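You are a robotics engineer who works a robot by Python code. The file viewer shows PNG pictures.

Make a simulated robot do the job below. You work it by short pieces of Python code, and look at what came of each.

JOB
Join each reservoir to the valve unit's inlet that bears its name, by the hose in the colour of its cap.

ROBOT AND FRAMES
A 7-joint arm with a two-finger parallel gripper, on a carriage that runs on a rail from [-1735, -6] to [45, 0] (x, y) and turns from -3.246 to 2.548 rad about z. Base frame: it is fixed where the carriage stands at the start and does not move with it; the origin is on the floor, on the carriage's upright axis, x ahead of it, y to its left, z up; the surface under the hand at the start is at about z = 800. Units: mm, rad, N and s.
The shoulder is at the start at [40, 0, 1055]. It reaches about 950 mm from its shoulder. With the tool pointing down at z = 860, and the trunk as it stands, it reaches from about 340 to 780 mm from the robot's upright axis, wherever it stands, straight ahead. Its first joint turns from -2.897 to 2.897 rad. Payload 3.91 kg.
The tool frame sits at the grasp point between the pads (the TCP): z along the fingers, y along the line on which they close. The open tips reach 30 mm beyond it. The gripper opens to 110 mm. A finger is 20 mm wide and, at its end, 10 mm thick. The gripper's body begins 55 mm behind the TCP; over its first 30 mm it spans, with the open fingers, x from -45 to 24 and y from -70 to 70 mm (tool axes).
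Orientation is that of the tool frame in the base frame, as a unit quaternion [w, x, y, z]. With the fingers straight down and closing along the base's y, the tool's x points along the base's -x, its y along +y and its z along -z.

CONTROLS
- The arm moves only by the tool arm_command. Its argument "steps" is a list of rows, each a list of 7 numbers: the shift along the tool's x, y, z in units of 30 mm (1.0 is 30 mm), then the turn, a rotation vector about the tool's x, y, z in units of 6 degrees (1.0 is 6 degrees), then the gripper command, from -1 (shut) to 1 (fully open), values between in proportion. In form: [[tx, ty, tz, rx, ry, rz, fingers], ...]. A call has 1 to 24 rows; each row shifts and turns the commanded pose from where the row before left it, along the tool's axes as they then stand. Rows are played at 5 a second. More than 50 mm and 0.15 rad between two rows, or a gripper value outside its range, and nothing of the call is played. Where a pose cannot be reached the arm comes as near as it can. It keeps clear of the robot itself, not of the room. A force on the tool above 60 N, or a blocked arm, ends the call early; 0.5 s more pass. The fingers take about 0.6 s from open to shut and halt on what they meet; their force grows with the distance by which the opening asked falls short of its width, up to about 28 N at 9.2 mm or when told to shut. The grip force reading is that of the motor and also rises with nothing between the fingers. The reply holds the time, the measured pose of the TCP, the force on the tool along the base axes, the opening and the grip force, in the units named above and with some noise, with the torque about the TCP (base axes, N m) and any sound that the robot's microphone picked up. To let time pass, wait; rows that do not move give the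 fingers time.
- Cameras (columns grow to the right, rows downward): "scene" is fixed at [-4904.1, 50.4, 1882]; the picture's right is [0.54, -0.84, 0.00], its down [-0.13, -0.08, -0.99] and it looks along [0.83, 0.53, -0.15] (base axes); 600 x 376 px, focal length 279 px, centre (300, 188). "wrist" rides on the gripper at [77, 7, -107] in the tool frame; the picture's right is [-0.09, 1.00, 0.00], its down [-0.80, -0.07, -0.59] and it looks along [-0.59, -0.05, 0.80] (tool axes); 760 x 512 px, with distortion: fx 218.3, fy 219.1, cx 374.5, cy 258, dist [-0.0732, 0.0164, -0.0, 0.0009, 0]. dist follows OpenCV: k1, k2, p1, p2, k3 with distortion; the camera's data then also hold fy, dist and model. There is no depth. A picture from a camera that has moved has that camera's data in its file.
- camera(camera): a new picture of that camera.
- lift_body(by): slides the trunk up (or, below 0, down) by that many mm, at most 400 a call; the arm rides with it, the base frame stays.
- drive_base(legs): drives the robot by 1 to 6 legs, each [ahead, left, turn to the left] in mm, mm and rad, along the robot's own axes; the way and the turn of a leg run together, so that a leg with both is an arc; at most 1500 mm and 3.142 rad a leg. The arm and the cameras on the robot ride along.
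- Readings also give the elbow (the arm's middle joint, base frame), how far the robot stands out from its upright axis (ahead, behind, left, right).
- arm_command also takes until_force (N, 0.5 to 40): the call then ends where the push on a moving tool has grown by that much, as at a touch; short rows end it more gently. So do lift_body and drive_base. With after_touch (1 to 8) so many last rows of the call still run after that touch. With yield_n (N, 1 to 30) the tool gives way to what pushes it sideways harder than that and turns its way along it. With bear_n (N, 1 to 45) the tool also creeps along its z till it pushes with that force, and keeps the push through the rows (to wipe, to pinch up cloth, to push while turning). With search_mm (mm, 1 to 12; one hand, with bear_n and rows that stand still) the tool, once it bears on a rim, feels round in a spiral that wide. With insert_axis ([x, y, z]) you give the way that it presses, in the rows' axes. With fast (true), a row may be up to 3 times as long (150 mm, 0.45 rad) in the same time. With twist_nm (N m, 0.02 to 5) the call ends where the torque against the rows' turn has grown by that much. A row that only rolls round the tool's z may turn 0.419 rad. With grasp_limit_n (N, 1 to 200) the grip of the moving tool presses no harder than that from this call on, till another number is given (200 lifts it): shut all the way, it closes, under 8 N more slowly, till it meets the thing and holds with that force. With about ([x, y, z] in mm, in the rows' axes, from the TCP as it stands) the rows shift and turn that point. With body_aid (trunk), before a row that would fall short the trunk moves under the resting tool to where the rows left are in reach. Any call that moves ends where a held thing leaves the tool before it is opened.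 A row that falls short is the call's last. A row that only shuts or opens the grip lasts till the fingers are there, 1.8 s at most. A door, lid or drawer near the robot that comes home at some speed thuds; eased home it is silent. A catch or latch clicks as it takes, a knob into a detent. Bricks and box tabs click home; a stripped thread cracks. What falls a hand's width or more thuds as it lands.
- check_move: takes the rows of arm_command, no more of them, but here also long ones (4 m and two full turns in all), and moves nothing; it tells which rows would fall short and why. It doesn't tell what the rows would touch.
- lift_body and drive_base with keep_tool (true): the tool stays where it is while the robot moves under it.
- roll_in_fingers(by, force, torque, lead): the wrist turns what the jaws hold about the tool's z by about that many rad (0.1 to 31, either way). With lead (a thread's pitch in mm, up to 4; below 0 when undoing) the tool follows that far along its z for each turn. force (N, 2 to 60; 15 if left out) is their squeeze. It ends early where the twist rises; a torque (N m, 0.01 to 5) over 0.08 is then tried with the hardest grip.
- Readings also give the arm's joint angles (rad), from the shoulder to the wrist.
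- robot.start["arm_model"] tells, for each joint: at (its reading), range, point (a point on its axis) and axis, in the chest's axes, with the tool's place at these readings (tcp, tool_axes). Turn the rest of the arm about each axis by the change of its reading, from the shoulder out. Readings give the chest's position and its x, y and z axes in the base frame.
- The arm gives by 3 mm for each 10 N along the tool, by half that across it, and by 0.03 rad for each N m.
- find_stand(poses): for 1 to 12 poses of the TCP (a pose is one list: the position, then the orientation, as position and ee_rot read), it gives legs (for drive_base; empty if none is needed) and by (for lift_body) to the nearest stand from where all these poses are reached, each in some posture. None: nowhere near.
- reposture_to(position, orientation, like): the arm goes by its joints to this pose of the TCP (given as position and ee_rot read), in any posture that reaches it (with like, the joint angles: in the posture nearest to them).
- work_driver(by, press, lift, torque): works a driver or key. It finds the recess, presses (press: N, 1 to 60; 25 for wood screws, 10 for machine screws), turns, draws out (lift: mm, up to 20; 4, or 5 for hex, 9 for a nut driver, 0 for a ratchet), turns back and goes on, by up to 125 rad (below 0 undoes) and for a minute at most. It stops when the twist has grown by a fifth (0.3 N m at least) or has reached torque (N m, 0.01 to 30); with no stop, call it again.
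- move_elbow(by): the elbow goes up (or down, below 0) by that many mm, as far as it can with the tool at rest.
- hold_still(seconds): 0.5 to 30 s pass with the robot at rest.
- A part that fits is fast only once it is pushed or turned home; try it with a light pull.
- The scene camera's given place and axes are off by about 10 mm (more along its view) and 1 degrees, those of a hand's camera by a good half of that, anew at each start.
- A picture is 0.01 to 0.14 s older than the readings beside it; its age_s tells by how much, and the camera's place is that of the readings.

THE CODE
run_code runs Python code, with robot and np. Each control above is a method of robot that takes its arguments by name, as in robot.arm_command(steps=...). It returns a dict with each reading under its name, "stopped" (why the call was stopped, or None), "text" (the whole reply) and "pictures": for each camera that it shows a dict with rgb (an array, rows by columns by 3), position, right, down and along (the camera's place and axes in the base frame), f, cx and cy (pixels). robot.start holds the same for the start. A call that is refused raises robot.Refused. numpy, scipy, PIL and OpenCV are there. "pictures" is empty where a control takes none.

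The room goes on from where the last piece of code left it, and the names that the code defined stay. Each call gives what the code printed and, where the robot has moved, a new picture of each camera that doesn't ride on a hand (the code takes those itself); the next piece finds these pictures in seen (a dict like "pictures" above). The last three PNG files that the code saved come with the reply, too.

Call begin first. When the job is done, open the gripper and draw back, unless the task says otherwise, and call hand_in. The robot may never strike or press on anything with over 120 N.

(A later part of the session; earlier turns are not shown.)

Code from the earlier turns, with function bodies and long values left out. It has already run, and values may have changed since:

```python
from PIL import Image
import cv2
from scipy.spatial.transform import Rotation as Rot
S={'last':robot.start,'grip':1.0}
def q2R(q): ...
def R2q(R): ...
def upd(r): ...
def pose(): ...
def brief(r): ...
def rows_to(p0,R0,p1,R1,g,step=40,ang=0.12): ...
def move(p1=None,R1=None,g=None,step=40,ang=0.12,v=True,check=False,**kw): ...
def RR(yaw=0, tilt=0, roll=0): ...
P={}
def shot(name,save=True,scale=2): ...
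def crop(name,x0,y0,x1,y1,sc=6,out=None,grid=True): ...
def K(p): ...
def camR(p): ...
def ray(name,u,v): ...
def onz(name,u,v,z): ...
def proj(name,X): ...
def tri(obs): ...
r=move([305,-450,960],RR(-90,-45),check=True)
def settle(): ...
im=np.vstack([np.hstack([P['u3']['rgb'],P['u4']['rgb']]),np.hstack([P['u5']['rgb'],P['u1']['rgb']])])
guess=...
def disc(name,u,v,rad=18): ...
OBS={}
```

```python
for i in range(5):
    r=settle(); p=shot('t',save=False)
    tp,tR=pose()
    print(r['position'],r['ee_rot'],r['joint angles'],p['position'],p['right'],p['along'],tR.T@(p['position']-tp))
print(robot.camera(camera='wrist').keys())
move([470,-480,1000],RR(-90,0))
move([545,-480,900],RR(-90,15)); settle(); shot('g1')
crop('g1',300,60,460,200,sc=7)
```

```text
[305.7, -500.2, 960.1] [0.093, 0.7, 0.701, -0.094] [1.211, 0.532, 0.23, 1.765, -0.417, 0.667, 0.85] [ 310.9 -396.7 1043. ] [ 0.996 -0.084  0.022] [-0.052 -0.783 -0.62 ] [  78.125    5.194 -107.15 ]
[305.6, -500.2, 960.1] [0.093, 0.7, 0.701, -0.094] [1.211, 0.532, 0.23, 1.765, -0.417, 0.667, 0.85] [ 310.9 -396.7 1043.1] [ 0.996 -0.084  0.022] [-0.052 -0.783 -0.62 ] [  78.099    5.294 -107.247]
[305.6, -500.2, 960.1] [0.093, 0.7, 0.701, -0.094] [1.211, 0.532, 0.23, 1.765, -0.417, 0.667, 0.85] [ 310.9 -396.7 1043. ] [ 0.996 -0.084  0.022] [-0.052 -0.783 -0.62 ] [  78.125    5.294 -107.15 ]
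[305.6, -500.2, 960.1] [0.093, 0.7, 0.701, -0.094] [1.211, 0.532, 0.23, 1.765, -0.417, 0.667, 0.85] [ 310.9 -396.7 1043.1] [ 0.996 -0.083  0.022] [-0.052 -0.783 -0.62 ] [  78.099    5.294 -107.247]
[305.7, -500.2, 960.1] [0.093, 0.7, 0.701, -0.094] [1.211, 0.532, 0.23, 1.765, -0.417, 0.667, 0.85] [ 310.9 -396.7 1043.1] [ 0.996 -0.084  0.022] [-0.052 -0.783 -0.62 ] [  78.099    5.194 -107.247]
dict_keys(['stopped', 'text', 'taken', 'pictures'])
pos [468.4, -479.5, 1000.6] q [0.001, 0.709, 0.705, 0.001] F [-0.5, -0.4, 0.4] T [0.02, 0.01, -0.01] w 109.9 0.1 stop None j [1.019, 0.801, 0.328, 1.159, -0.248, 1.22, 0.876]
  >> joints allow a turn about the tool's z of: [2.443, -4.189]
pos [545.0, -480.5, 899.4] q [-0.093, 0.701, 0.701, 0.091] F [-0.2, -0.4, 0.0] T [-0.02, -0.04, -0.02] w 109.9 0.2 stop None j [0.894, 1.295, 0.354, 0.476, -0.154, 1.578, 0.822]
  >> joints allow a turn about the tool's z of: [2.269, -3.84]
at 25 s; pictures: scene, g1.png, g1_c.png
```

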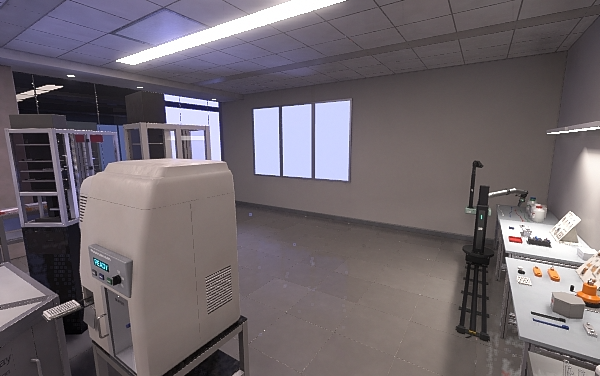

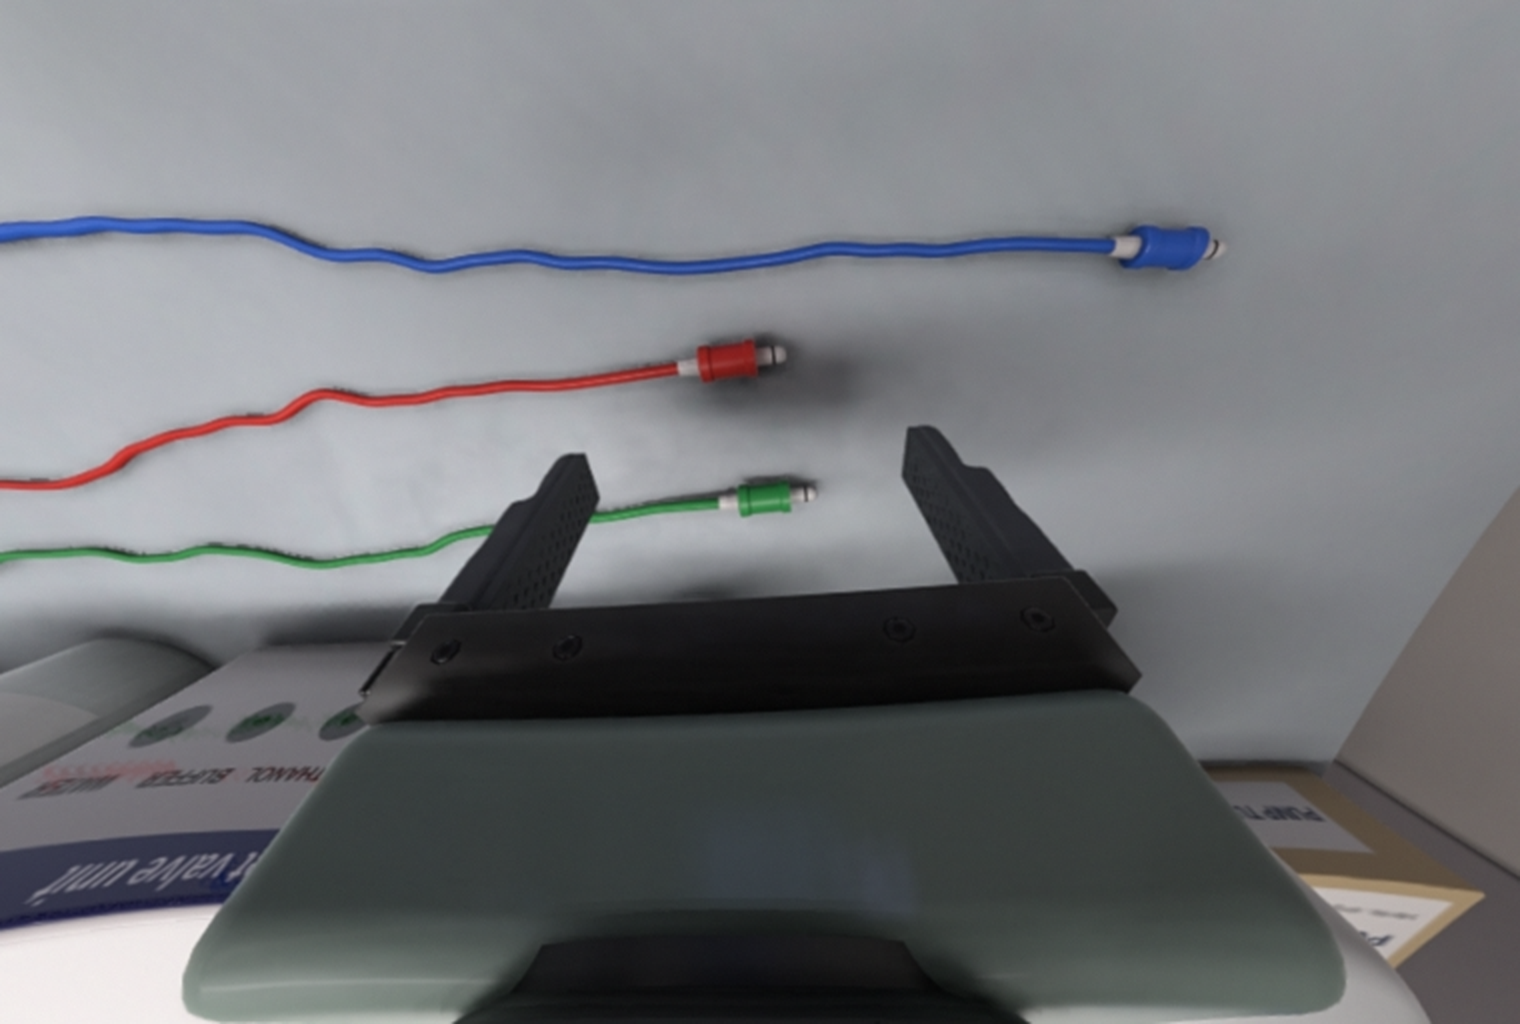

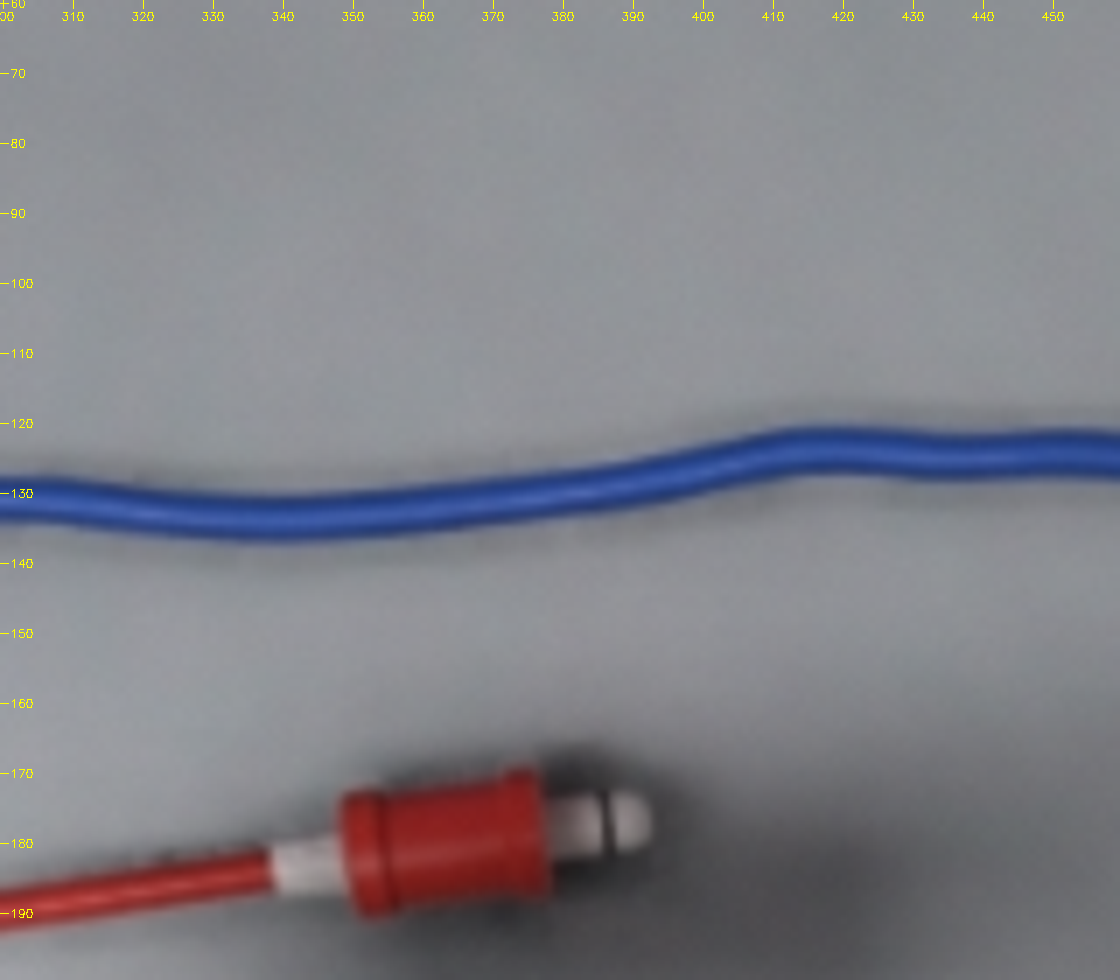

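```python
for n,p in P.items():
    Rc=p['tR'].T@camR(p)
    print(n,(p['tR'].T@(p['position']-p['tp'])).round(1),Rot.from_matrix(Rc).as_rotvec().round(4))
for nm,uv in dict(tip=(392.5,176.7),front=(377,178.3),back=(349,181.6),barb=(338.5,183.5),e1=(364,172),e2=(366,188.2),f1=(374,169.3),f2=(376,187.3),s1=(382,173),s2=(383,181.8)).items(): print(nm,onz('g1',*uv,808))
crop('g1',340,225,430,275,sc=12)
```

```text
a0 [  77.6    7.9 -107.9] [-0.482 -0.528  1.596]
a1 [  77.     7.4 -106.9] [-0.482 -0.525  1.6  ]
a2 [  78.7    6.1 -106.8] [-0.481 -0.525  1.598]
u1 [  78.9    6.4 -106.8] [-0.483 -0.527  1.598]
u2 [  76.3    8.8 -107. ] [-0.482 -0.529  1.598]
u3 [  77.9    4.7 -106.8] [-0.482 -0.526  1.596]
u4 [  77.3    5.6 -107.3] [-0.482 -0.527  1.596]
u5 [  78.1    5.2 -107.2] [-0.483 -0.527  1.597]
t [  78.1    5.2 -107.2] [-0.483 -0.527  1.597]
g1 [  78.8    6.3 -107.5] [-0.481 -0.524  1.596]
tip [ 563.22  -436.707  808.   ]
front [ 548.727 -436.947  808.   ]
back [ 522.206 -437.621  808.   ]
barb [ 512.043 -438.43   808.   ]
e1 [ 537.153 -430.368  808.   ]
e2 [ 537.621 -444.978  808.   ]
f1 [ 546.597 -428.812  808.   ]
f2 [ 547.141 -444.951  808.   ]
s1 [ 553.718 -432.659  808.   ]
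s2 [ 554.089 -440.53   808.   ]
at 25 s; pictures: g1_c.png
```

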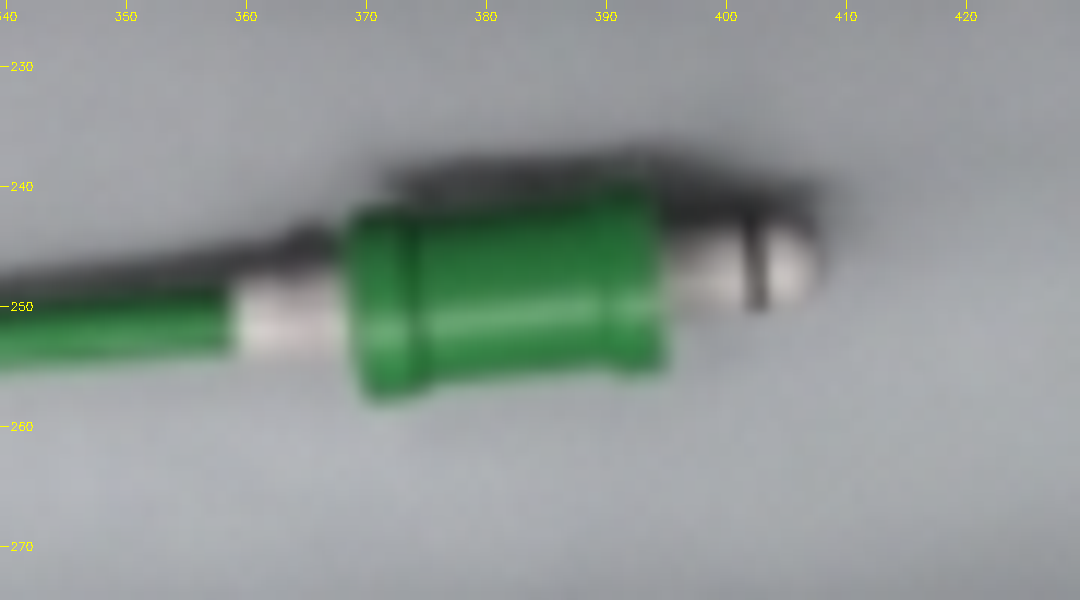

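```python
from scipy.optimize import least_squares
for n,p in P.items():
    p.setdefault('gpos',p['position'].copy()); p.setdefault('gR',camR(p))
HE={'t':np.array([77.,7,-107]),'r':np.array([-0.482,-0.5265,1.597])}
def apply(p):
    Rc=p['tR']@Rot.from_rotvec(HE['r']).as_matrix()
    p['position']=p['tp']+p['tR']@HE['t']; p['right'],p['down'],p['along']=Rc.T
for p in P.values(): apply(p)
for k in OBS: print(k,tri(OBS[k]))
def projT(X,t=None,r=None):
    t=HE['t'] if t is None else t; r=HE['r'] if r is None else r
    p=P['u2'];c=(np.atleast_2d(np.array(X,float))-t)@Rot.from_rotvec(r).as_matrix()
    return cv2.projectPoints(c,np.zeros(3),np.zeros(3),K(p),np.array(p['dist']))[0][:,0]
print(projT([[10,-55,30],[-10,-55,30],[10,55,30],[-10,55,30],[0,0,0],[0,0,22]]))
crop('g1',270,205,330,265,sc=12,out='f1');crop('g1',435,200,495,260,sc=12,out='f2')
```

```text
W (array([ 227.6, -588. ,  871.5]), [[0.6, -0.4], [-0.3, 0.6], [-0.5, -0.2]])
B (array([ 279.5, -588.9,  870.7]), [[0.7, -0.7], [0.5, 0.6], [-0.6, 0.0], [-0.3, 0.4], [-0.3, -0.2]])
E (array([ 331.8, -589. ,  870.7]), [[0.8, -0.7], [0.3, 0.5], [-0.6, -0.0], [-0.4, 0.5], [-0.3, -0.1]])
S (array([ 384. , -593.1,  869.1]), [[0.0, -0.5], [0.1, 0.6]])
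[[295.809 224.855]
 [303.524 248.231]
 [453.191 212.108]
 [449.958 237.244]
 [374.188 255.545]
 [374.226 236.699]]
at 25 s; pictures: f1.png, f2.png
```

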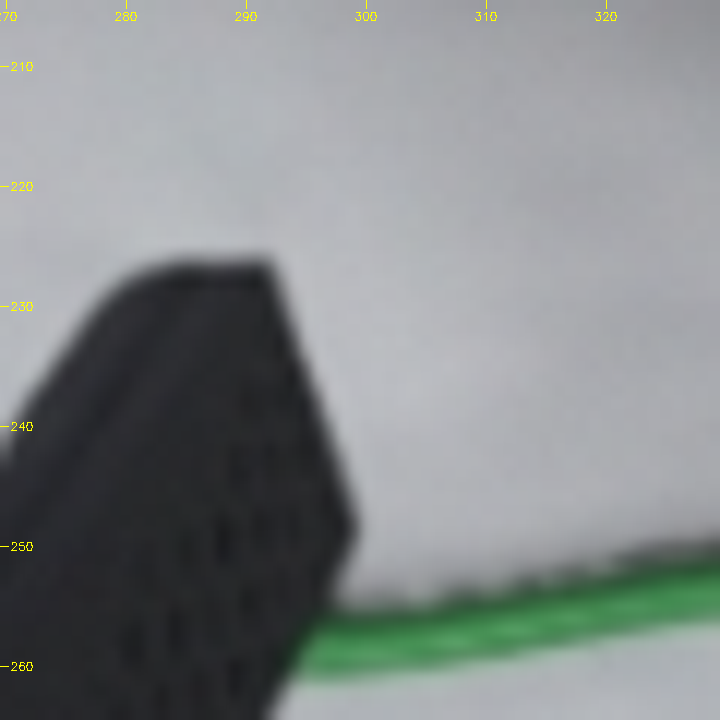

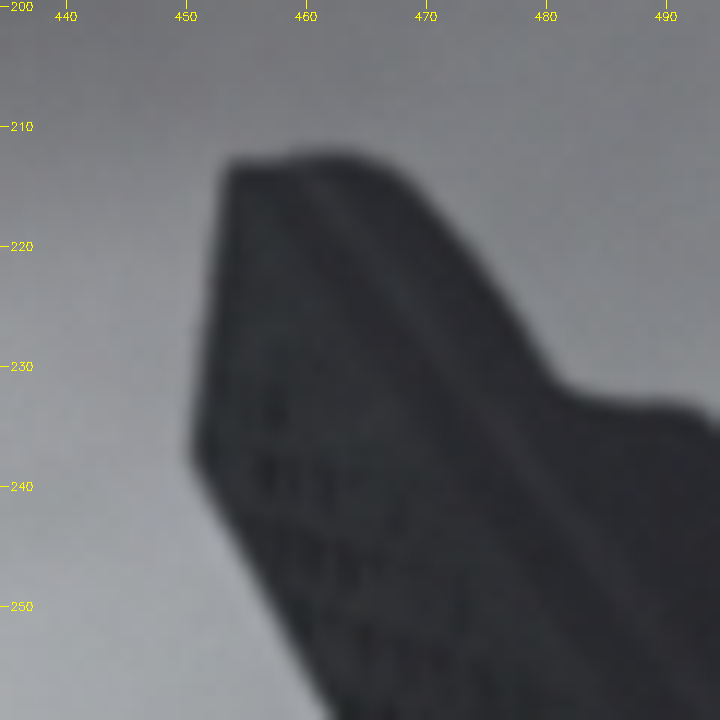

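```python
def shot(name,save=True,scale=2,still=True):
    if still: settle()
    r=robot.camera(camera='wrist'); p=r['pictures']['wrist']
    p['tp'],p['tR']=pose(); p['gpos']=p['position'].copy(); p['gR']=camR(p)
    apply(p); P[name]=p
    if save: Image.fromarray(p['rgb']).resize((int(760*scale),int(512*scale)),Image.LANCZOS).save(name+'.png')
    return p
def mont(names,out='m'):
    ims=[P[n]['rgb'] for n in names]
    if len(ims)%2: ims.append(ims[0]*0)
    Image.fromarray(np.vstack([np.hstack(ims[i:i+2]) for i in range(0,len(ims),2)])).save(out+'.png')
def go(p,R=None,**kw):
    p0,Rn=pose(); R=Rn if R is None else R
    r=robot.check_move(steps=rows_to(p0,Rn,np.array(p,float),R,S['grip'],max(40,np.linalg.norm(np.array(p)-p0)/23),0.14))
    if 'every row is in reach' not in r['text']: raise Exception(r['text'])
    r=move(p,R,**kw)
    if r['stopped']: raise Exception(r['stopped'])
    return r
go([480,-430,950],RR(-90,0),v=False)
go([430,-430,1130],RR(-70,-10),v=False)
go([540,-580,1110],RR(-60,-25)); shot('c1',False)
go([590,-580,1090],RR(-30,-35)); shot('c2',False)
go([480,-590,1100],RR(-100,-20)); shot('c3',False)
go([400,-590,1100],RR(0,-15)); shot('c4',False)
mont(['c1','c2','c3','c4'])
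```

```text
pos [539.2, -581.2, 1110.2] q [0.186, 0.488, 0.846, -0.109] F [0.0, 0.5, 0.9] T [-0.01, -0.01, 0.03] w 109.9 0.0 stop None j [0.969, 0.923, 0.393, 0.677, -0.456, 1.169, 0.351]
  >> joints allow a turn about the tool's z of: [2.793, -3.491]
pos [592.5, -578.1, 1090.9] q [0.287, 0.246, 0.922, -0.079] F [-0.2, -0.3, 0.9] T [0.0, 0.0, -0.03] w 109.9 0.0 stop None j [1.063, 0.979, 0.602, 0.733, -0.386, 0.93, -0.19]
  >> joints allow a turn about the tool's z of: [3.491, -2.967]
pos [478.4, -589.1, 1098.6] q [0.113, 0.755, 0.632, -0.131] F [-0.3, -0.3, 0.5] T [-0.01, 0.02, 0.01] w 109.9 0.0 stop None j [0.913, 0.942, 0.178, 0.62, -0.426, 1.379, 0.963]
  >> joints allow a turn about the tool's z of: [2.094, -4.014]
pos [400.5, -588.6, 1100.7] q [0.131, -0.004, 0.991, 0.002] F [-0.5, -0.2, 0.1] T [-0.05, -0.01, 0.01] w 109.9 0.1 stop None j [1.361, 0.901, 0.702, 0.817, -0.325, 1.395, -0.895]
  >> joints allow a turn about the tool's z of: [4.189, -2.269]
at 39 s; pictures: scene, m.png
```

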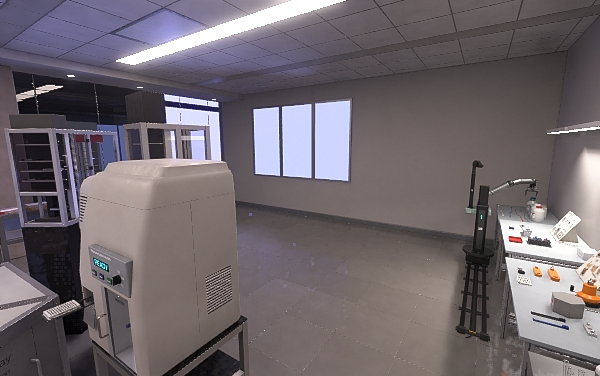

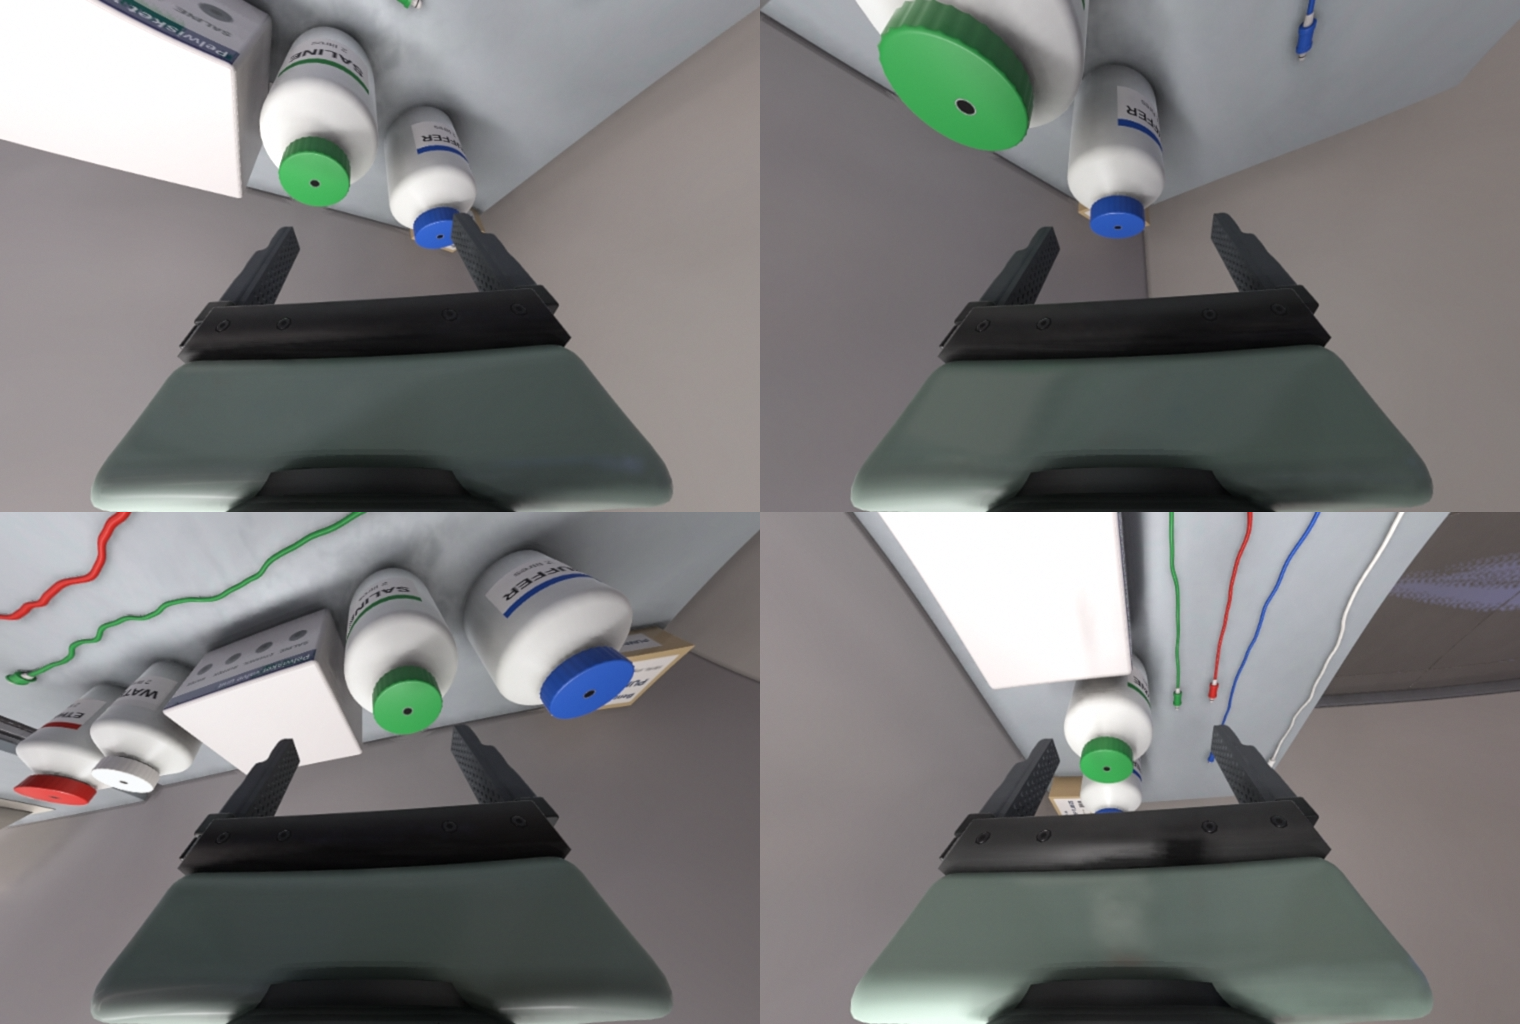

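```python
go([150,-590,1110],RR(-90,-10),v=False); shot('c5',False)
go([20,-590,1100],RR(-90,-20),v=False); shot('c6',False)
go([0,-590,1100],RR(-150,-15),v=False); shot('c7',False)
go([0,-590,1100],RR(-20,0),v=False); shot('c8',False)
mont(['c5','c6','c7','c8'])
def blob(name,u,v,rad=6):
    im=P[name]['rgb']; x0,y0=int(round(u))-rad,int(round(v))-rad
    g=im[max(y0,0):y0+2*rad+1,x0:x0+2*rad+1].max(2).astype(float); y0=max(y0,0)
    lo=g.min();hi=np.median(np.r_[g[0],g[-1],g[:,0],g[:,-1]])
    w=np.clip((lo+0.6*(hi-lo)-g),0,None)
    yy,xx=np.mgrid[:g.shape[0],:g.shape[1]]
    return float((w*xx).sum()/w.sum()+x0),float((w*yy).sum()/w.sum()+y0)
OBS['cS']=[(n,*blob(n,u,v,r)) for n,u,v,r in [('c1',315,183,8),('c2',205,106,14),('c3',407,199,8),('c4',346,257,5),('a2',231.5,216,5)]]
OBS['cB']=[(n,*blob(n,u,v,r)) for n,u,v,r in [('c1',440,236,5),('c2',357,227,5),('c3',588,181,8)]]
for k in ('cS','cB'): print(k,tri(OBS[k]))
```

```text
cS (array([ 504.2, -629.4, 1014.4]), [[0.8, -0.1], [-2.5, 0.5], [1.1, 1.0], [-0.0, -0.1], [1.1, -0.7]])
cB (array([ 668.6, -649.3, 1018.2]), [[0.5, -0.7], [-0.1, 0.1], [-0.4, 1.0]])
at 52 s; pictures: scene, m.png
```

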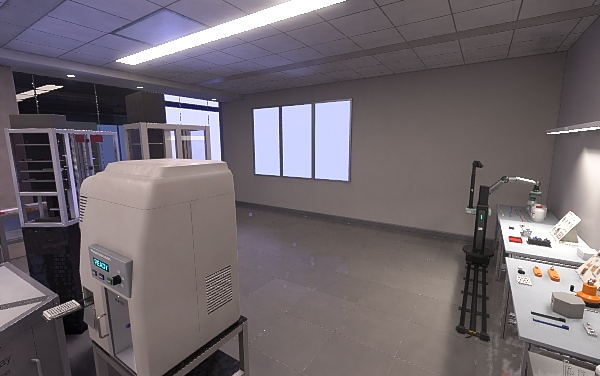

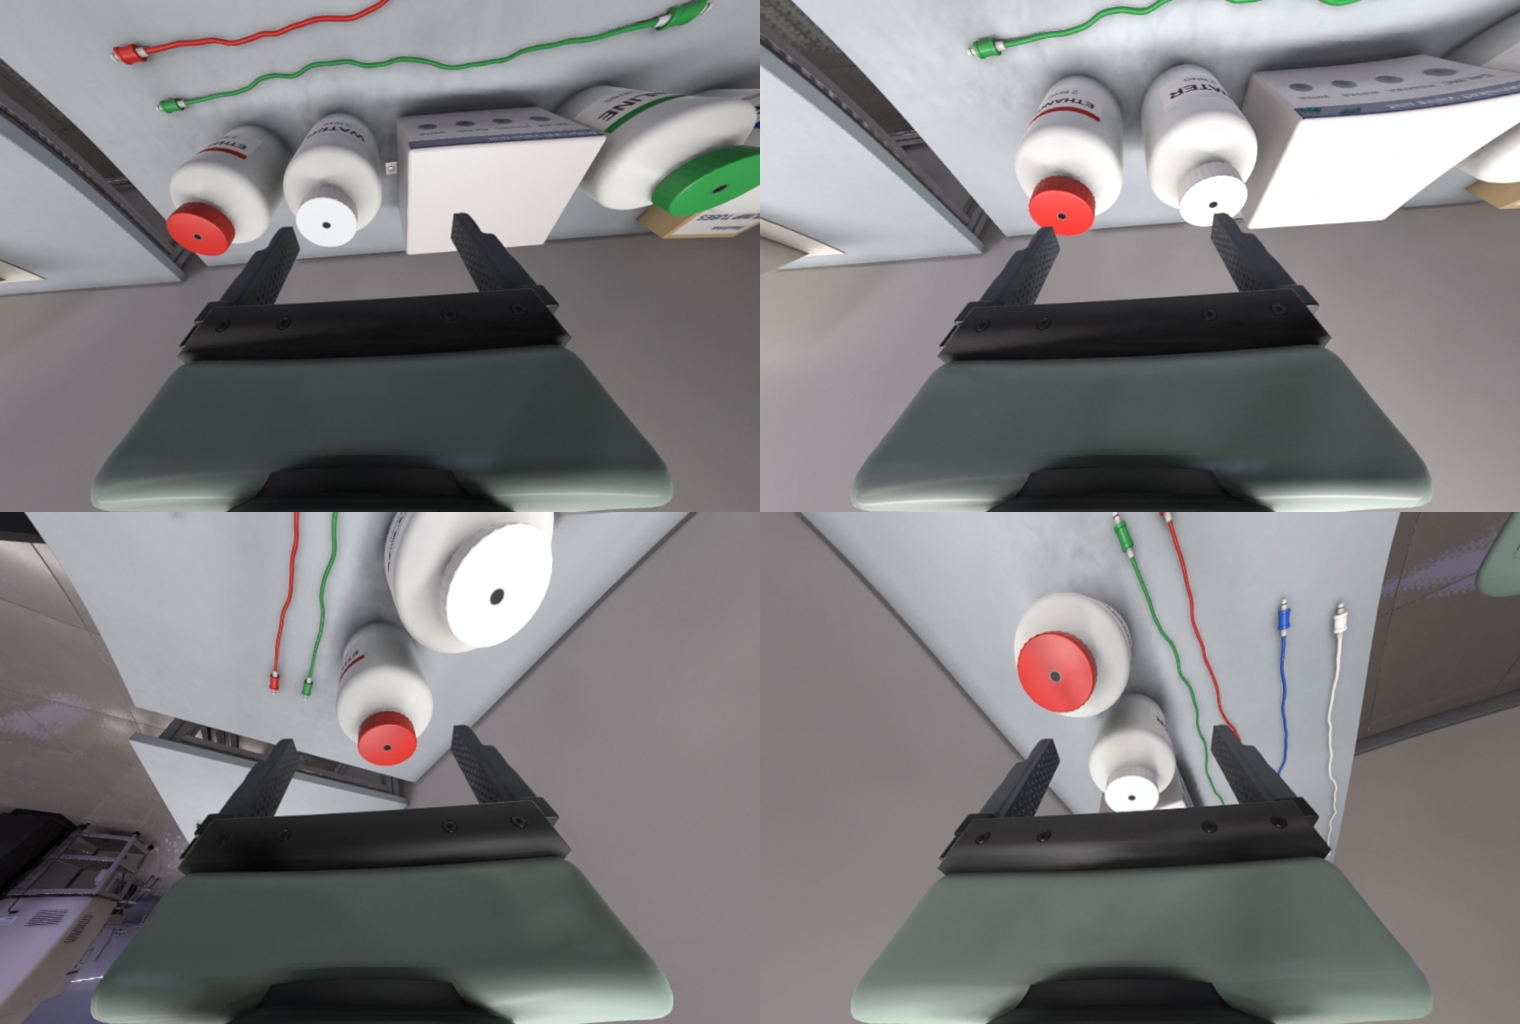

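```python
OBS['cW']=[(n,*blob(n,u,v,r)) for n,u,v,r in [('c5',326,225,7),('c6',453,204,7),('c7',497,85,12),('c8',371,286,6),('a0',216,273,5),('a1',213,138,6)]]
OBS['cE']=[(n,*blob(n,u,v,r)) for n,u,v,r in [('c5',198,237,7),('c6',301,216,7),('c7',387,236,6),('c8',295,164,8),('a0',149,166,7)]]
OBS['cS'].append(('c5',*blob('c5',719,188,11)))
FING=np.array([[292.3,226],[299.5,248.8],[453.3,212.7],[450.3,237.5]])
keys=list(OBS)
def res(x,mode='tcp',wf=1.0):
    t,r=x[:3],x[3:6];out=[]
    Rh=Rot.from_rotvec(r).as_matrix()
    for i,k in enumerate(keys):
        X=x[6+3*i:9+3*i]
        for n,u,v in OBS[k]:
            p=P[n]
            if mode=='tcp': tp,tR=p['tp'],p['tR']
            else:
                tR=p['gR']@Rot.from_rotvec([-0.482,-0.5265,1.597]).as_matrix().T; tp=p['gpos']-tR@np.array([77,7,-107.])
            out+=list(projT(tR.T@(X-tp),t,r)[0]-[u,v])
    out+=list(wf*(projT([[10,-55,30],[-10,-55,30],[10,55,30],[-10,55,30]],t,r)-FING).ravel())
    return np.array(out)
x0=np.r_[HE['t'],HE['r'],np.concatenate([tri(OBS[k])[0] for k in keys])]
for mode in ('tcp','cam'):
  for wf in (0.0,1.0):
    s=least_squares(res,x0,args=(mode,wf))
    print(mode,wf,'rms',np.sqrt(np.mean(s.fun**2)).round(3),s.x[:6],'fing',res(s.x,mode,1)[-8:].round(1))
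    print({k:s.x[6+3*i:9+3*i].round(1).tolist() for i,k in enumerate(keys)})
```

```text
tcp 0.0 rms 0.428 [  76.111    6.529 -109.157   -0.485   -0.517    1.596] fing [ 2.8 -2.8  3.1 -2.1 -2.2 -2.1 -2.3 -1.8]
{'W': [229.0, -589.1, 871.7], 'B': [281.1, -589.1, 871.6], 'E': [333.6, -588.8, 871.7], 'S': [386.0, -591.3, 870.7], 'cS': [504.9, -627.8, 1016.0], 'cB': [677.7, -654.5, 1013.7], 'cW': [97.1, -637.1, 1015.0], 'cE': [-56.6, -636.5, 1014.4]}
tcp 1.0 rms 0.638 [  76.643    6.722 -106.28    -0.486   -0.518    1.595] fing [ 1.6 -0.5  2.2  0.2 -1.2  0.1 -1.5  0.5]
{'W': [229.5, -588.6, 870.3], 'B': [281.3, -589.2, 869.8], 'E': [333.5, -588.9, 869.9], 'S': [385.7, -591.9, 868.9], 'cS': [505.7, -628.6, 1013.1], 'cB': [673.0, -650.7, 1015.3], 'cW': [96.7, -637.0, 1012.8], 'cE': [-56.7, -636.7, 1011.8]}
cam 0.0 rms 0.538 [  76.023    7.046 -105.73    -0.486   -0.521    1.597] fing [ 1.  -1.1  1.8 -0.3 -1.  -0.9 -1.2 -0.3]
{'W': [227.6, -589.9, 869.3], 'B': [280.5, -589.9, 869.8], 'E': [332.7, -589.2, 870.2], 'S': [384.4, -590.1, 869.6], 'cS': [504.8, -629.7, 1011.9], 'cB': [676.0, -654.3, 1012.2], 'cW': [95.7, -636.3, 1013.0], 'cE': [-57.2, -636.2, 1012.0]}
cam 1.0 rms 0.595 [  75.995    7.129 -104.705   -0.486   -0.521    1.597] fing [ 0.6 -0.4  1.4  0.5 -0.6 -0.2 -0.9  0.5]
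{'W': [227.8, -589.7, 868.8], 'B': [280.5, -589.9, 869.2], 'E': [332.6, -589.3, 869.6], 'S': [384.3, -590.3, 869.0], 'cS': [505.2, -630.2, 1010.8], 'cB': [674.1, -652.7, 1012.9], 'cW': [95.5, -636.3, 1012.2], 'cE': [-57.2, -636.2, 1011.1]}
at 52 s; pictures: none, as the robot has not moved
```

```python
Rn=Rot.from_rotvec([-0.482,-0.5265,1.597]).as_matrix()
def blend(p,al):
    tR=p['gR']@Rn.T; tp=p['gpos']-tR@np.array([77,7,-107.])
    U,_,Vt=np.linalg.svd(tR); tR=U@Vt
    return al*tp+(1-al)*p['tp'],tR
def res(x,al,wf=1.0):
    t,r=x[:3],x[3:6];out=[]
    for i,k in enumerate(keys):
        X=x[8+3*i:11+3*i]
        for n,u,v in OBS[k]:
            tp,tR=blend(P[n],al)
            out+=list(projT(tR.T@(X-tp),t,r)[0]-[u,v])
    h,z=x[6:8]
    out+=list(wf*(projT([[10,-h,z],[-10,-h,z],[10,h,z],[-10,h,z]],t,r)-FING).ravel())
    out+=[(h-55)*.2,(z-30)*.2]
    return np.array(out)
x0=np.r_[HE['t'],HE['r'],55,30,np.concatenate([tri(OBS[k])[0] for k in keys])]
for al in (0,0.25,0.5,0.75,1):
    s=least_squares(res,x0,args=(al,))
    print(al,'rms',np.sqrt(np.mean(s.fun**2)).round(3),s.x[:8],'fing',s.fun[-10:-2].round(1))
    print({k:s.x[8+3*i:11+3*i].round(1).tolist() for i,k in enumerate(keys)})
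AM=robot.start['arm_model']
AX=np.array(AM['axis']);PT=np.array(AM['point']);Q0=np.array(AM['at']);RG=np.array(AM['range'])
def fk(q,chest=None):
    r=S['last']
    if chest is None: chest=(np.array(r['chest position']),np.array(r['chest axes']).T)
    R=np.eye(3);t=np.zeros(3);pts=[]
    for i in range(7):
        pts.append(R@PT[i]+t)
        Ri=Rot.from_rotvec(AX[i]/np.linalg.norm(AX[i])*(q[i]-Q0[i])).as_matrix()
        t=t+R@(PT[i]-Ri@PT[i]);R=R@Ri
    cp,cR=chest
    return cp+cR@(R@np.array(AM['tcp'])+t),cR@R@np.array(AM['tool_axes']).T,np.array([cp+cR@x for x in pts])
print(fk(S['last']['joint angles'])[:2],pose())
```

```text
0 rms 0.475 [  76.448    6.936 -108.687   -0.486   -0.519    1.596   56.05    27.252] fing [-0.2 -0.5  0.5  0.2  0.3 -0.2 -0.   0.2]
{'W': [229.2, -589.3, 871.7], 'B': [281.2, -589.2, 871.6], 'E': [333.6, -588.9, 871.7], 'S': [386.0, -591.5, 870.8], 'cS': [505.1, -628.0, 1015.6], 'cB': [677.5, -654.4, 1013.9], 'cW': [97.1, -637.0, 1015.0], 'cE': [-56.5, -636.6, 1014.3]}
0.25 rms 0.387 [  76.422    6.992 -107.863   -0.486   -0.52     1.596   55.982   27.868] fing [-0.2 -0.5  0.5  0.3  0.3 -0.2 -0.1  0.2]
{'W': [228.8, -589.4, 871.1], 'B': [281.0, -589.3, 871.1], 'E': [333.4, -589.0, 871.3], 'S': [385.7, -591.2, 870.4], 'cS': [505.0, -628.4, 1014.6], 'cB': [677.0, -654.2, 1013.5], 'cW': [96.8, -636.8, 1014.5], 'cE': [-56.7, -636.5, 1013.6]}
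0.5 rms 0.369 [  76.401    7.049 -107.048   -0.486   -0.52     1.596   55.917   28.478] fing [-0.3 -0.5  0.5  0.3  0.3 -0.3 -0.1  0.2]
{'W': [228.5, -589.6, 870.4], 'B': [280.9, -589.5, 870.6], 'E': [333.2, -589.0, 870.9], 'S': [385.3, -590.8, 870.1], 'cS': [505.0, -628.8, 1013.6], 'cB': [676.5, -654.0, 1013.1], 'cW': [96.4, -636.6, 1013.9], 'cE': [-56.9, -636.4, 1013.0]}
0.75 rms 0.429 [  76.384    7.105 -106.243   -0.487   -0.521    1.596   55.854   29.083] fing [-0.3 -0.5  0.5  0.4  0.3 -0.3 -0.1  0.2]
{'W': [228.1, -589.7, 869.8], 'B': [280.7, -589.7, 870.2], 'E': [333.0, -589.1, 870.4], 'S': [384.9, -590.5, 869.8], 'cS': [504.9, -629.2, 1012.6], 'cB': [676.2, -654.0, 1012.6], 'cW': [96.1, -636.5, 1013.3], 'cE': [-57.1, -636.3, 1012.4]}
1 rms 0.543 [  76.372    7.161 -105.448   -0.487   -0.521    1.597   55.793   29.681] fing [-0.3 -0.4  0.5  0.4  0.2 -0.3 -0.1  0.2]
{'W': [227.7, -589.9, 869.2], 'B': [280.6, -589.9, 869.7], 'E': [332.8, -589.2, 870.0], 'S': [384.5, -590.1, 869.4], 'cS': [504.9, -629.6, 1011.7], 'cB': [676.0, -654.0, 1012.1], 'cW': [95.8, -636.3, 1012.8], 'cE': [-57.2, -636.2, 1011.7]}
(array([   1.102, -591.055, 1099.262]), array([[-0.94 ,  0.342,  0.002],
       [ 0.342,  0.94 , -0.001],
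       [-0.002,  0.   , -1.   ]])) (array([   1.7, -590.4, 1099.3]), array([[-0.939,  0.343,  0.002],
       [ 0.343,  0.939, -0.   ],
       [-0.002,  0.   , -1.   ]]))
at 52 s; pictures: none, as the robot has not moved
```

```python
s=least_squares(res,x0,args=(0.5,))
HE['t'],HE['r']=s.x[:3].copy(),s.x[3:6].copy()
PORT={k:s.x[8+3*i:11+3*i].copy() for i,k in enumerate(keys)}
def apply(p):
    p['bp'],p['bR']=blend(p,0.5)
    Rc=p['bR']@Rot.from_rotvec(HE['r']).as_matrix()
    p['position']=p['bp']+p['bR']@HE['t']; p['right'],p['down'],p['along']=Rc.T
for p in P.values(): apply(p)
def rod(a,th):
    k=np.array([[0,-a[2],a[1]],[a[2],0,-a[0]],[-a[1],a[0],0]]);return np.eye(3)+np.sin(th)*k+(1-np.cos(th))*k@k
AXn=AX/np.linalg.norm(AX,axis=1)[:,None];TA=np.array(AM['tool_axes']).T;TC=np.array(AM['tcp'])
def fkj(q,ch):
    R=np.eye(3);t=np.zeros(3);pts=[];ax=[]
    for i in range(7):
        pts.append(R@PT[i]+t);ax.append(R@AXn[i])
        Ri=rod(AXn[i],q[i]-Q0[i]);t=t+R@(PT[i]-Ri@PT[i]);R=R@Ri
    cp,cR=ch;p=cp+cR@(R@TC+t);pts=np.array(pts)@cR.T+cp;ax=np.array(ax)@cR.T
    return p,cR@R@TA,pts,np.vstack([np.cross(ax,p-pts).T/300,ax.T])
def chest(x=0,z=1055,h=0): return np.array([x,0,z],float),Rot.from_euler('z',h).as_matrix()
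MID=RG.mean(1);HW=(RG[:,1]-RG[:,0])/2
def ik(p,R,q,ch,it=80):
    q=np.array(q,float)
    for k in range(it):
        pp,Rr,pts,J=fkj(q,ch)
        e=np.r_[(p-pp)/300,Rot.from_matrix(R@Rr.T).as_rotvec()]
        Jp=J.T@np.linalg.inv(J@J.T+1e-3*np.eye(6))
        u=(q-MID)/HW; g=-0.3*u**7*(k<it-10)
        dq=Jp@e+(np.eye(7)-Jp@J)@g
        q=np.clip(q+dq*min(1,0.4/np.abs(dq).max()),RG[:,0],RG[:,1])
    return q,np.linalg.norm(e),pts
def sols(p,R,ch,n=10):
    rng=np.random.default_rng(0);out=[]
    for i in range(n):
        q=np.array([1,0.7,0,1.3,0,0,0])+rng.uniform(-1,1,7)*[.7,.3,1,.3,2.5,1.5,2.8]
        q,e,pts=ik(np.array(p,float),R,q,ch)
        if e<3e-3 and not any(np.abs(q-o[0]).max()<.5 for o in out): out.append((q,np.minimum(q-RG[:,0],RG[:,1]-q).min(),pts[3]))
    for q,m,el in sorted(out,key=lambda o:-o[1])[:4]: print('    q',q.round(2),'margin',round(m,2),'elbow',el.round(0))
for k,bx in (('cS',45),('cB',45)):
    for psi in (100,120,140,160):
        R=RR(psi,70);p=PORT[k]+[0,0,30]-R[:,2]*22
        print(k,psi);sols(p,R,chest(bx,1100))
```

```text
cS 100
    q [ 0.12  1.16 -1.17  1.61 -0.28 -0.16 -1.78] margin 0.9 elbow [ 432.  -78. 1239.]
    q [ 1.17  0.82  0.5   1.61  0.92 -0.86  2.24] margin 0.76 elbow [ 218. -269. 1336.]
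    q [ 0.79  0.76 -0.05  1.61 -2.14  0.62 -0.66] margin 0.72 elbow [ 285. -207. 1351.]
    q [ 1.14  0.81  0.45  1.61 -2.21  0.84 -0.88] margin 0.65 elbow [ 224. -264. 1339.]
cS 120
    q [ 1.66  1.04  1.07  1.71  0.52 -0.76  1.94] margin 0.86 elbow [  89. -338. 1277.]
    q [ 0.22  1.11 -1.16  1.71 -0.46 -0.63 -1.83] margin 0.86 elbow [ 416. -109. 1256.]
    q [ 1.69  1.09  1.14  1.71 -2.62  0.79 -1.28] margin 0.25 elbow [  79. -346. 1261.]
    q [ 0.15  1.33 -1.4   1.71  2.62  0.75  1.65] margin 0.24 elbow [ 446.  -91. 1185.]
cS 140
    q [ 1.81  1.13  1.17  1.66  0.35 -0.34  1.8 ] margin 0.9 elbow [  34. -348. 1248.]
    q [ 0.49  0.95 -0.9   1.66 -0.7  -0.92 -2.06] margin 0.9 elbow [ 355. -178. 1302.]
    q [ 0.78  0.78 -0.44  1.66  2.39  0.72  0.79] margin 0.48 elbow [ 281. -215. 1347.]
    q [ 1.89  1.43  1.49  1.66 -2.45  0.51 -2.03] margin 0.42 elbow [   2. -369. 1151.]
cS 160
    q [ 1.06  0.83 -0.21  1.48  1.88  0.91  0.93] margin 0.98 elbow [ 228. -270. 1329.]
    q [1.85 1.2  1.18 1.48 0.27 0.16 1.67] margin 0.86 elbow [  21. -356. 1223.]
    q [ 0.72  0.97 -0.76  1.48 -1.01 -1.19 -2.07] margin 0.82 elbow [ 314. -237. 1293.]
    q [ 1.02  0.84 -0.26  1.48 -1.24 -0.93 -2.21] margin 0.8 elbow [ 236. -267. 1328.]
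cB 100
    q [ 0.81  1.17  0.35  0.8  -1.78  0.8  -1.4 ] margin 0.77 elbow [ 346. -254. 1215.]
    q [ 0.62  1.15 -0.15  0.8  -1.35  0.62 -1.4 ] margin 0.77 elbow [ 377. -215. 1219.]
    q [ 0.64  1.15 -0.1   0.8   1.75 -0.63  1.75] margin 0.77 elbow [ 374. -218. 1220.]
    q [ 0.32  1.36 -1.12  0.8   0.07  0.39 -2.02] margin 0.7 elbow [ 430. -152. 1162.]
cB 120
    q [ 0.95  1.05  0.37  1.07  0.99 -0.45  1.98] margin 1.01 elbow [ 298. -274. 1259.]
    q [ 0.39  1.17 -0.83  1.07 -0.61 -0.1  -1.76] margin 0.89 elbow [ 406. -164. 1226.]
    q [ 0.96  1.05  0.4   1.07 -2.16  0.46 -1.18] margin 0.7 elbow [ 295. -277. 1257.]
    q [ 0.32  1.26 -1.05  1.07  2.16  0.2   1.96] margin 0.7 elbow [ 423. -148. 1198.]
cB 140
    q [ 0.59  1.09 -0.6   1.09 -0.86 -0.45 -1.89] margin 0.97 elbow [ 365. -213. 1249.]
    q [ 1.26  1.16  0.82  1.09  0.66 -0.2   1.76] margin 0.9 elbow [ 221. -332. 1230.]
    q [ 0.67  1.05 -0.43  1.09  2.27  0.39  1.13] margin 0.59 elbow [ 348. -226. 1260.]
    q [ 1.35  1.28  1.11  1.09 -2.29  0.31 -1.85] margin 0.57 elbow [ 199. -353. 1192.]
cB 160
    q [ 1.03  1.11  0.12  0.89 -1.67 -0.54 -1.82] margin 0.85 elbow [ 273. -304. 1235.]
    q [ 0.74  1.18 -0.59  0.89 -1.14 -0.82 -1.74] margin 0.85 elbow [ 338. -261. 1217.]
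    q [ 0.9   1.12 -0.18  0.89  1.71  0.66  1.33] margin 0.85 elbow [ 301. -285. 1234.]
    q [1.31 1.26 0.9  0.89 0.36 0.28 1.81] margin 0.8 elbow [ 208. -349. 1194.]
at 52 s; pictures: none, as the robot has not moved
```

```python
def rayT(u,v):
    p=P['u2'];x=cv2.undistortPointsIter(np.array([[[u,v]]],float),K(p),np.array(p['dist']),None,None,(3,100,1e-9))[0,0]
    d=Rot.from_rotvec(HE['r']).as_matrix()@np.array([x[0],x[1],1]);return HE['t'],d/np.linalg.norm(d)
def onT(u,v,ax,val):
    o,d=rayT(u,v);return o+d*(val-o[ax])/d[ax]
for uv in [(178,356),(571,338),(213,308),(533,288),(178,367),(570,350),(92,497),(672,492)]:
    print(uv,onT(*uv,0,24).round(0),onT(*uv,0,18).round(0),onT(*uv,2,-55).round(0))
def ony(name,u,v,y):
    o,d=ray(name,u,v); return o+d*(y-o[1])/d[1]
print('top edge',ony('u1',380,266,-589.5),ony('u1',294,270,-589.5),'bottom',ony('u1',294,168,-589.5),ony('u1',457,155,-589.5))
# bottle radius from silhouettes
def rad(name,u,v,c):
    o,d=ray(name,u,v);n=np.array([-d[1],d[0]]);n/=np.linalg.norm(n);return abs(n@(c[:2]-o[:2]))
print(rad('u1',565,210,PORT['cS']),rad('u1',467,200,PORT['cS']),rad('u1',198,230,PORT['cW']),rad('u1',104,240,PORT['cE']),rad('c3',457,150,PORT['cS']))
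print('cap r',rad('u1',125,318,PORT['cE']),rad('u1',181,315,PORT['cE']))
print('green R',onz('g1',408,246.8,808),onz('g1',382,248.7,808),onz('g1',359,251,808))
print(tri([('g1',382,248.7),('a2',339.5,210),('u5',598,135.5),('c4',417.5,187)]))
```

```text
(178, 356) [ 24. -54. -76.] [ 18. -61. -73.] [-12. -96. -55.]
(571, 338) [ 24.  54. -77.] [ 18.  59. -73.] [-14.  87. -55.]
(213, 308) [ 24. -54. -58.] [ 18. -61. -53.] [ 21. -58. -55.]
(533, 288) [ 24.  54. -58.] [ 18.  60. -53.] [ 20.  57. -55.]
(178, 367) [ 24. -51. -79.] [ 18. -58. -76.] [ -22. -103.  -55.]
(570, 350) [ 24.  51. -80.] [ 18.  56. -77.] [-24.  92. -55.]
(92, 497) [  24.  -49. -103.] [  18.  -56. -102.] [-537. -651.  -55.]
(672, 492) [  24.   49. -103.] [  18.   54. -103.] [-610.  561.  -55.]
top edge [ 305.587 -589.5    949.373] [ 195.541 -589.5    947.23 ] bottom [ 194.779 -589.5    804.847] [ 419.257 -589.5    806.572]
59.752049095392174 60.08107671706693 63.236089151998414 64.01900523581855 56.05623689663851
cap r 34.70422468012717 31.23417123828256
green R [ 577.173 -507.558  808.   ] [ 550.232 -507.589  808.   ] [ 526.107 -508.281  808.   ]
(array([ 550.5, -506.1,  812.1]), [[0.2, -0.1], [-0.0, -0.1], [0.4, 0.1], [-0.0, -0.2]])
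at 52 s; pictures: none, as the robot has not moved
```

```python
MASK=np.ones((512,760),np.uint8)
cv2.fillPoly(MASK,[np.array([[85,512],[85,490],[175,350],[205,300],[255,245],[280,222],[303,222],[303,255],[280,298],[475,285],[447,240],[450,208],[470,208],[535,280],[560,290],[575,340],[678,490],[678,512]])],0)
def ortho(names,x0=-300,x1=900,y0=-720,y1=-180,z=807,sc=1.25,out='o',maxv=512):
    xs=np.arange(x0,x1,1/sc);ys=np.arange(y1,y0,-1/sc)
    X,Y=np.meshgrid(xs,ys);W=np.stack([X,Y,X*0+z],-1).reshape(-1,3)
    best=np.full(len(W),1e9);img=np.zeros((len(W),3),np.uint8)
    for n in names:
        p=P[n];c=(W-p['position'])@camR(p);x=c[:,0]/c[:,2];y=c[:,1]/c[:,2];r2=x*x+y*y
        k1,k2,p1,p2,_=p['dist'];f=1+k1*r2+k2*r2*r2
        u=(x*f+2*p1*x*y+p2*(r2+2*x*x))*p['f']+p['cx'];v=(y*f+p1*(r2+2*y*y)+2*p2*x*y)*p['fy']+p['cy']
        ok=(c[:,2]>0)&(u>=0)&(u<759)&(v>=0)&(v<min(511,maxv))
        ok[ok]=MASK[v[ok].astype(int),u[ok].astype(int)]>0
        d=np.linalg.norm(c,axis=1);ok&=d<best;best[ok]=d[ok]
        rm=cv2.remap(p['rgb'],u.reshape(X.shape).astype(np.float32),v.reshape(X.shape).astype(np.float32),cv2.INTER_CUBIC).reshape(-1,3)
        img[ok]=rm[ok]
    a=img.reshape(*X.shape,3).copy();st=100 if x1-x0>400 else (20 if x1-x0>130 else 10)
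    for x in range(int(np.ceil(x0/st)*st),int(x1),st):
        cv2.putText(a,str(x),(int((x-x0)*sc)-12,12),0,.4,(255,255,0),1)
        for y in range(int(np.ceil(y0/st)*st),int(y1),st): cv2.drawMarker(a,(int(round((x-x0)*sc)),int(round((y1-y)*sc))),(255,255,0),0,5)
    for y in range(int(np.ceil(y0/st)*st),int(y1),st): cv2.putText(a,str(y),(0,int((y1-y)*sc)+4),0,.4,(255,255,0),1)
    Image.fromarray(a).save(out+'.png')
ortho(['a0','a1','a2'])
```

```text
at 52 s; pictures: o.png
```

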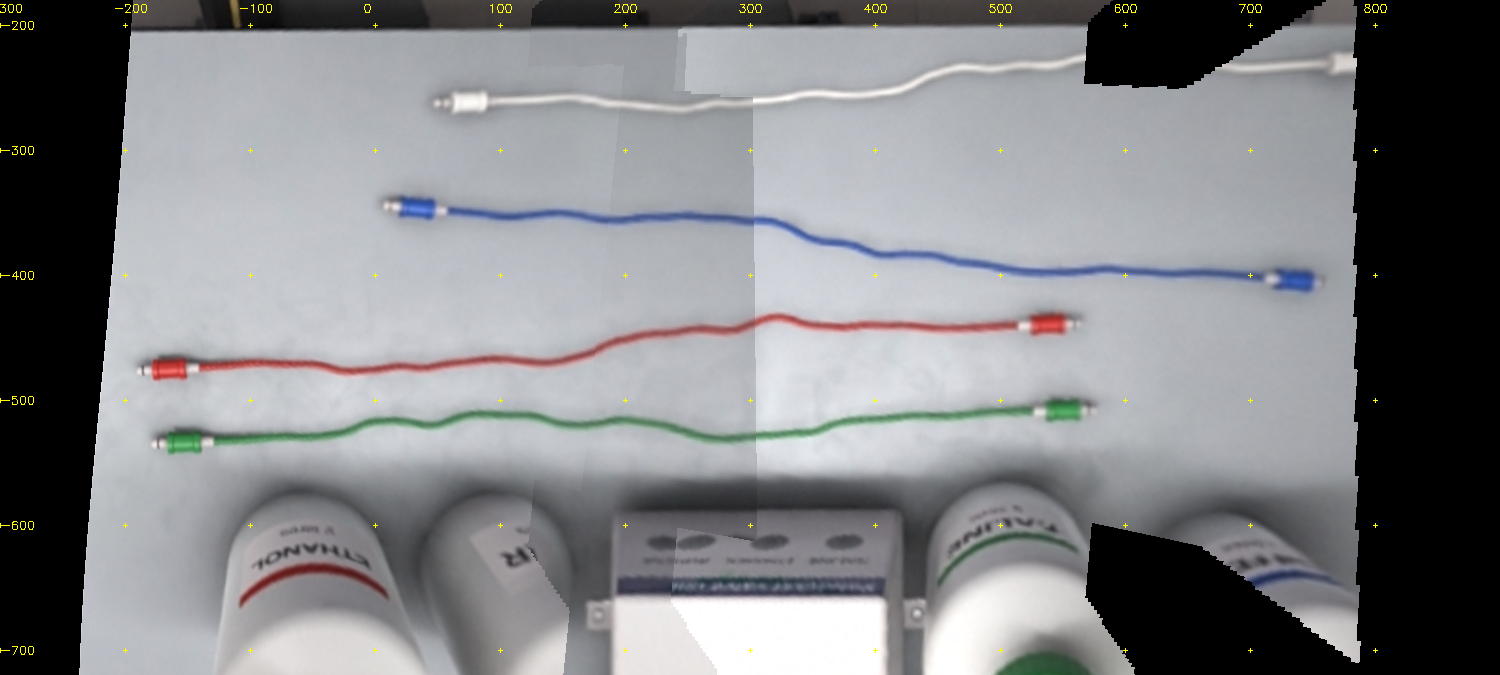

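```python
go([100,-450,1100],RR(-20,0),v=False)
def gv(w): return 2*w/110-1
go([450,-315,900],RR(0,-20),g=gv(15))
go([450,-315,850],RR(0,-20))
shot('t1')
r=move([450,-315,825],RR(0,-20),step=2,until_force=3)
p,R=pose();print('corner z',(p+R@[10,0,30])[2])
r=settle();brief(r);p,R=pose();print('corner z',(p+R@[10,0,30])[2])
move(p+[0,0,30])
```

```text
pos [449.0, -313.6, 898.2] q [0.17, 0.0, 0.986, -0.001] F [-0.7, -0.1, 0.6] T [0.0, -0.01, 0.01] w 15.1 0.0 stop None j [1.241, 0.62, 0.618, 1.995, -0.304, 0.38, -0.49]
  >> joints allow a turn about the tool's z of: [4.712, -3.142]
pos [450.4, -314.3, 850.2] q [0.173, -0.001, 0.985, 0.003] F [0.6, 0.0, 0.0] T [-0.02, 0.02, -0.01] w 15.1 0.0 stop None j [1.182, 0.71, 0.539, 1.997, -0.342, 0.274, -0.48]
  >> joints allow a turn about the tool's z of: [4.712, -3.316]
pos [450.0, -314.4, 831.1] q [0.175, -0.001, 0.985, -0.001] F [-0.2, -0.1, -0.2] T [-0.01, 0.03, 0.01] w 15.1 0.3 stop stopped in row 12: the force on the tool changed by as much as was asked; the commanded pose now lies on the row's line, as far along as the tool got j [1.152, 0.742, 0.499, 2.002, -0.358, 0.225, -0.473]
  >> joints allow a turn about the tool's z of: [4.887, -3.316]
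  >> stopped in row 12: the force on the tool changed by as much as was asked; the commanded pose now lies on the row's line, as far along as the tool got
corner z 799.4914504841875
pos [450.0, -314.4, 831.1] q [0.175, -0.001, 0.985, -0.001] F [-0.2, 0.0, 0.0] T [-0.01, -0.04, 0.0] w 15.1 0.1 stop None j [1.152, 0.742, 0.499, 2.002, -0.358, 0.223, -0.473]
  >> mean force: [-0.02, -0.13, -0.18]
corner z 799.4914504841875
pos [449.5, -314.7, 862.7] q [0.175, 0.0, 0.985, -0.002] F [0.1, -0.7, -0.8] T [0.04, -0.02, -0.03] w 15.1 0.1 stop None j [1.197, 0.682, 0.555, 2.007, -0.332, 0.288, -0.485]
  >> joints allow a turn about the tool's z of: [4.712, -3.316]
at 61 s; pictures: scene, t1.png
```

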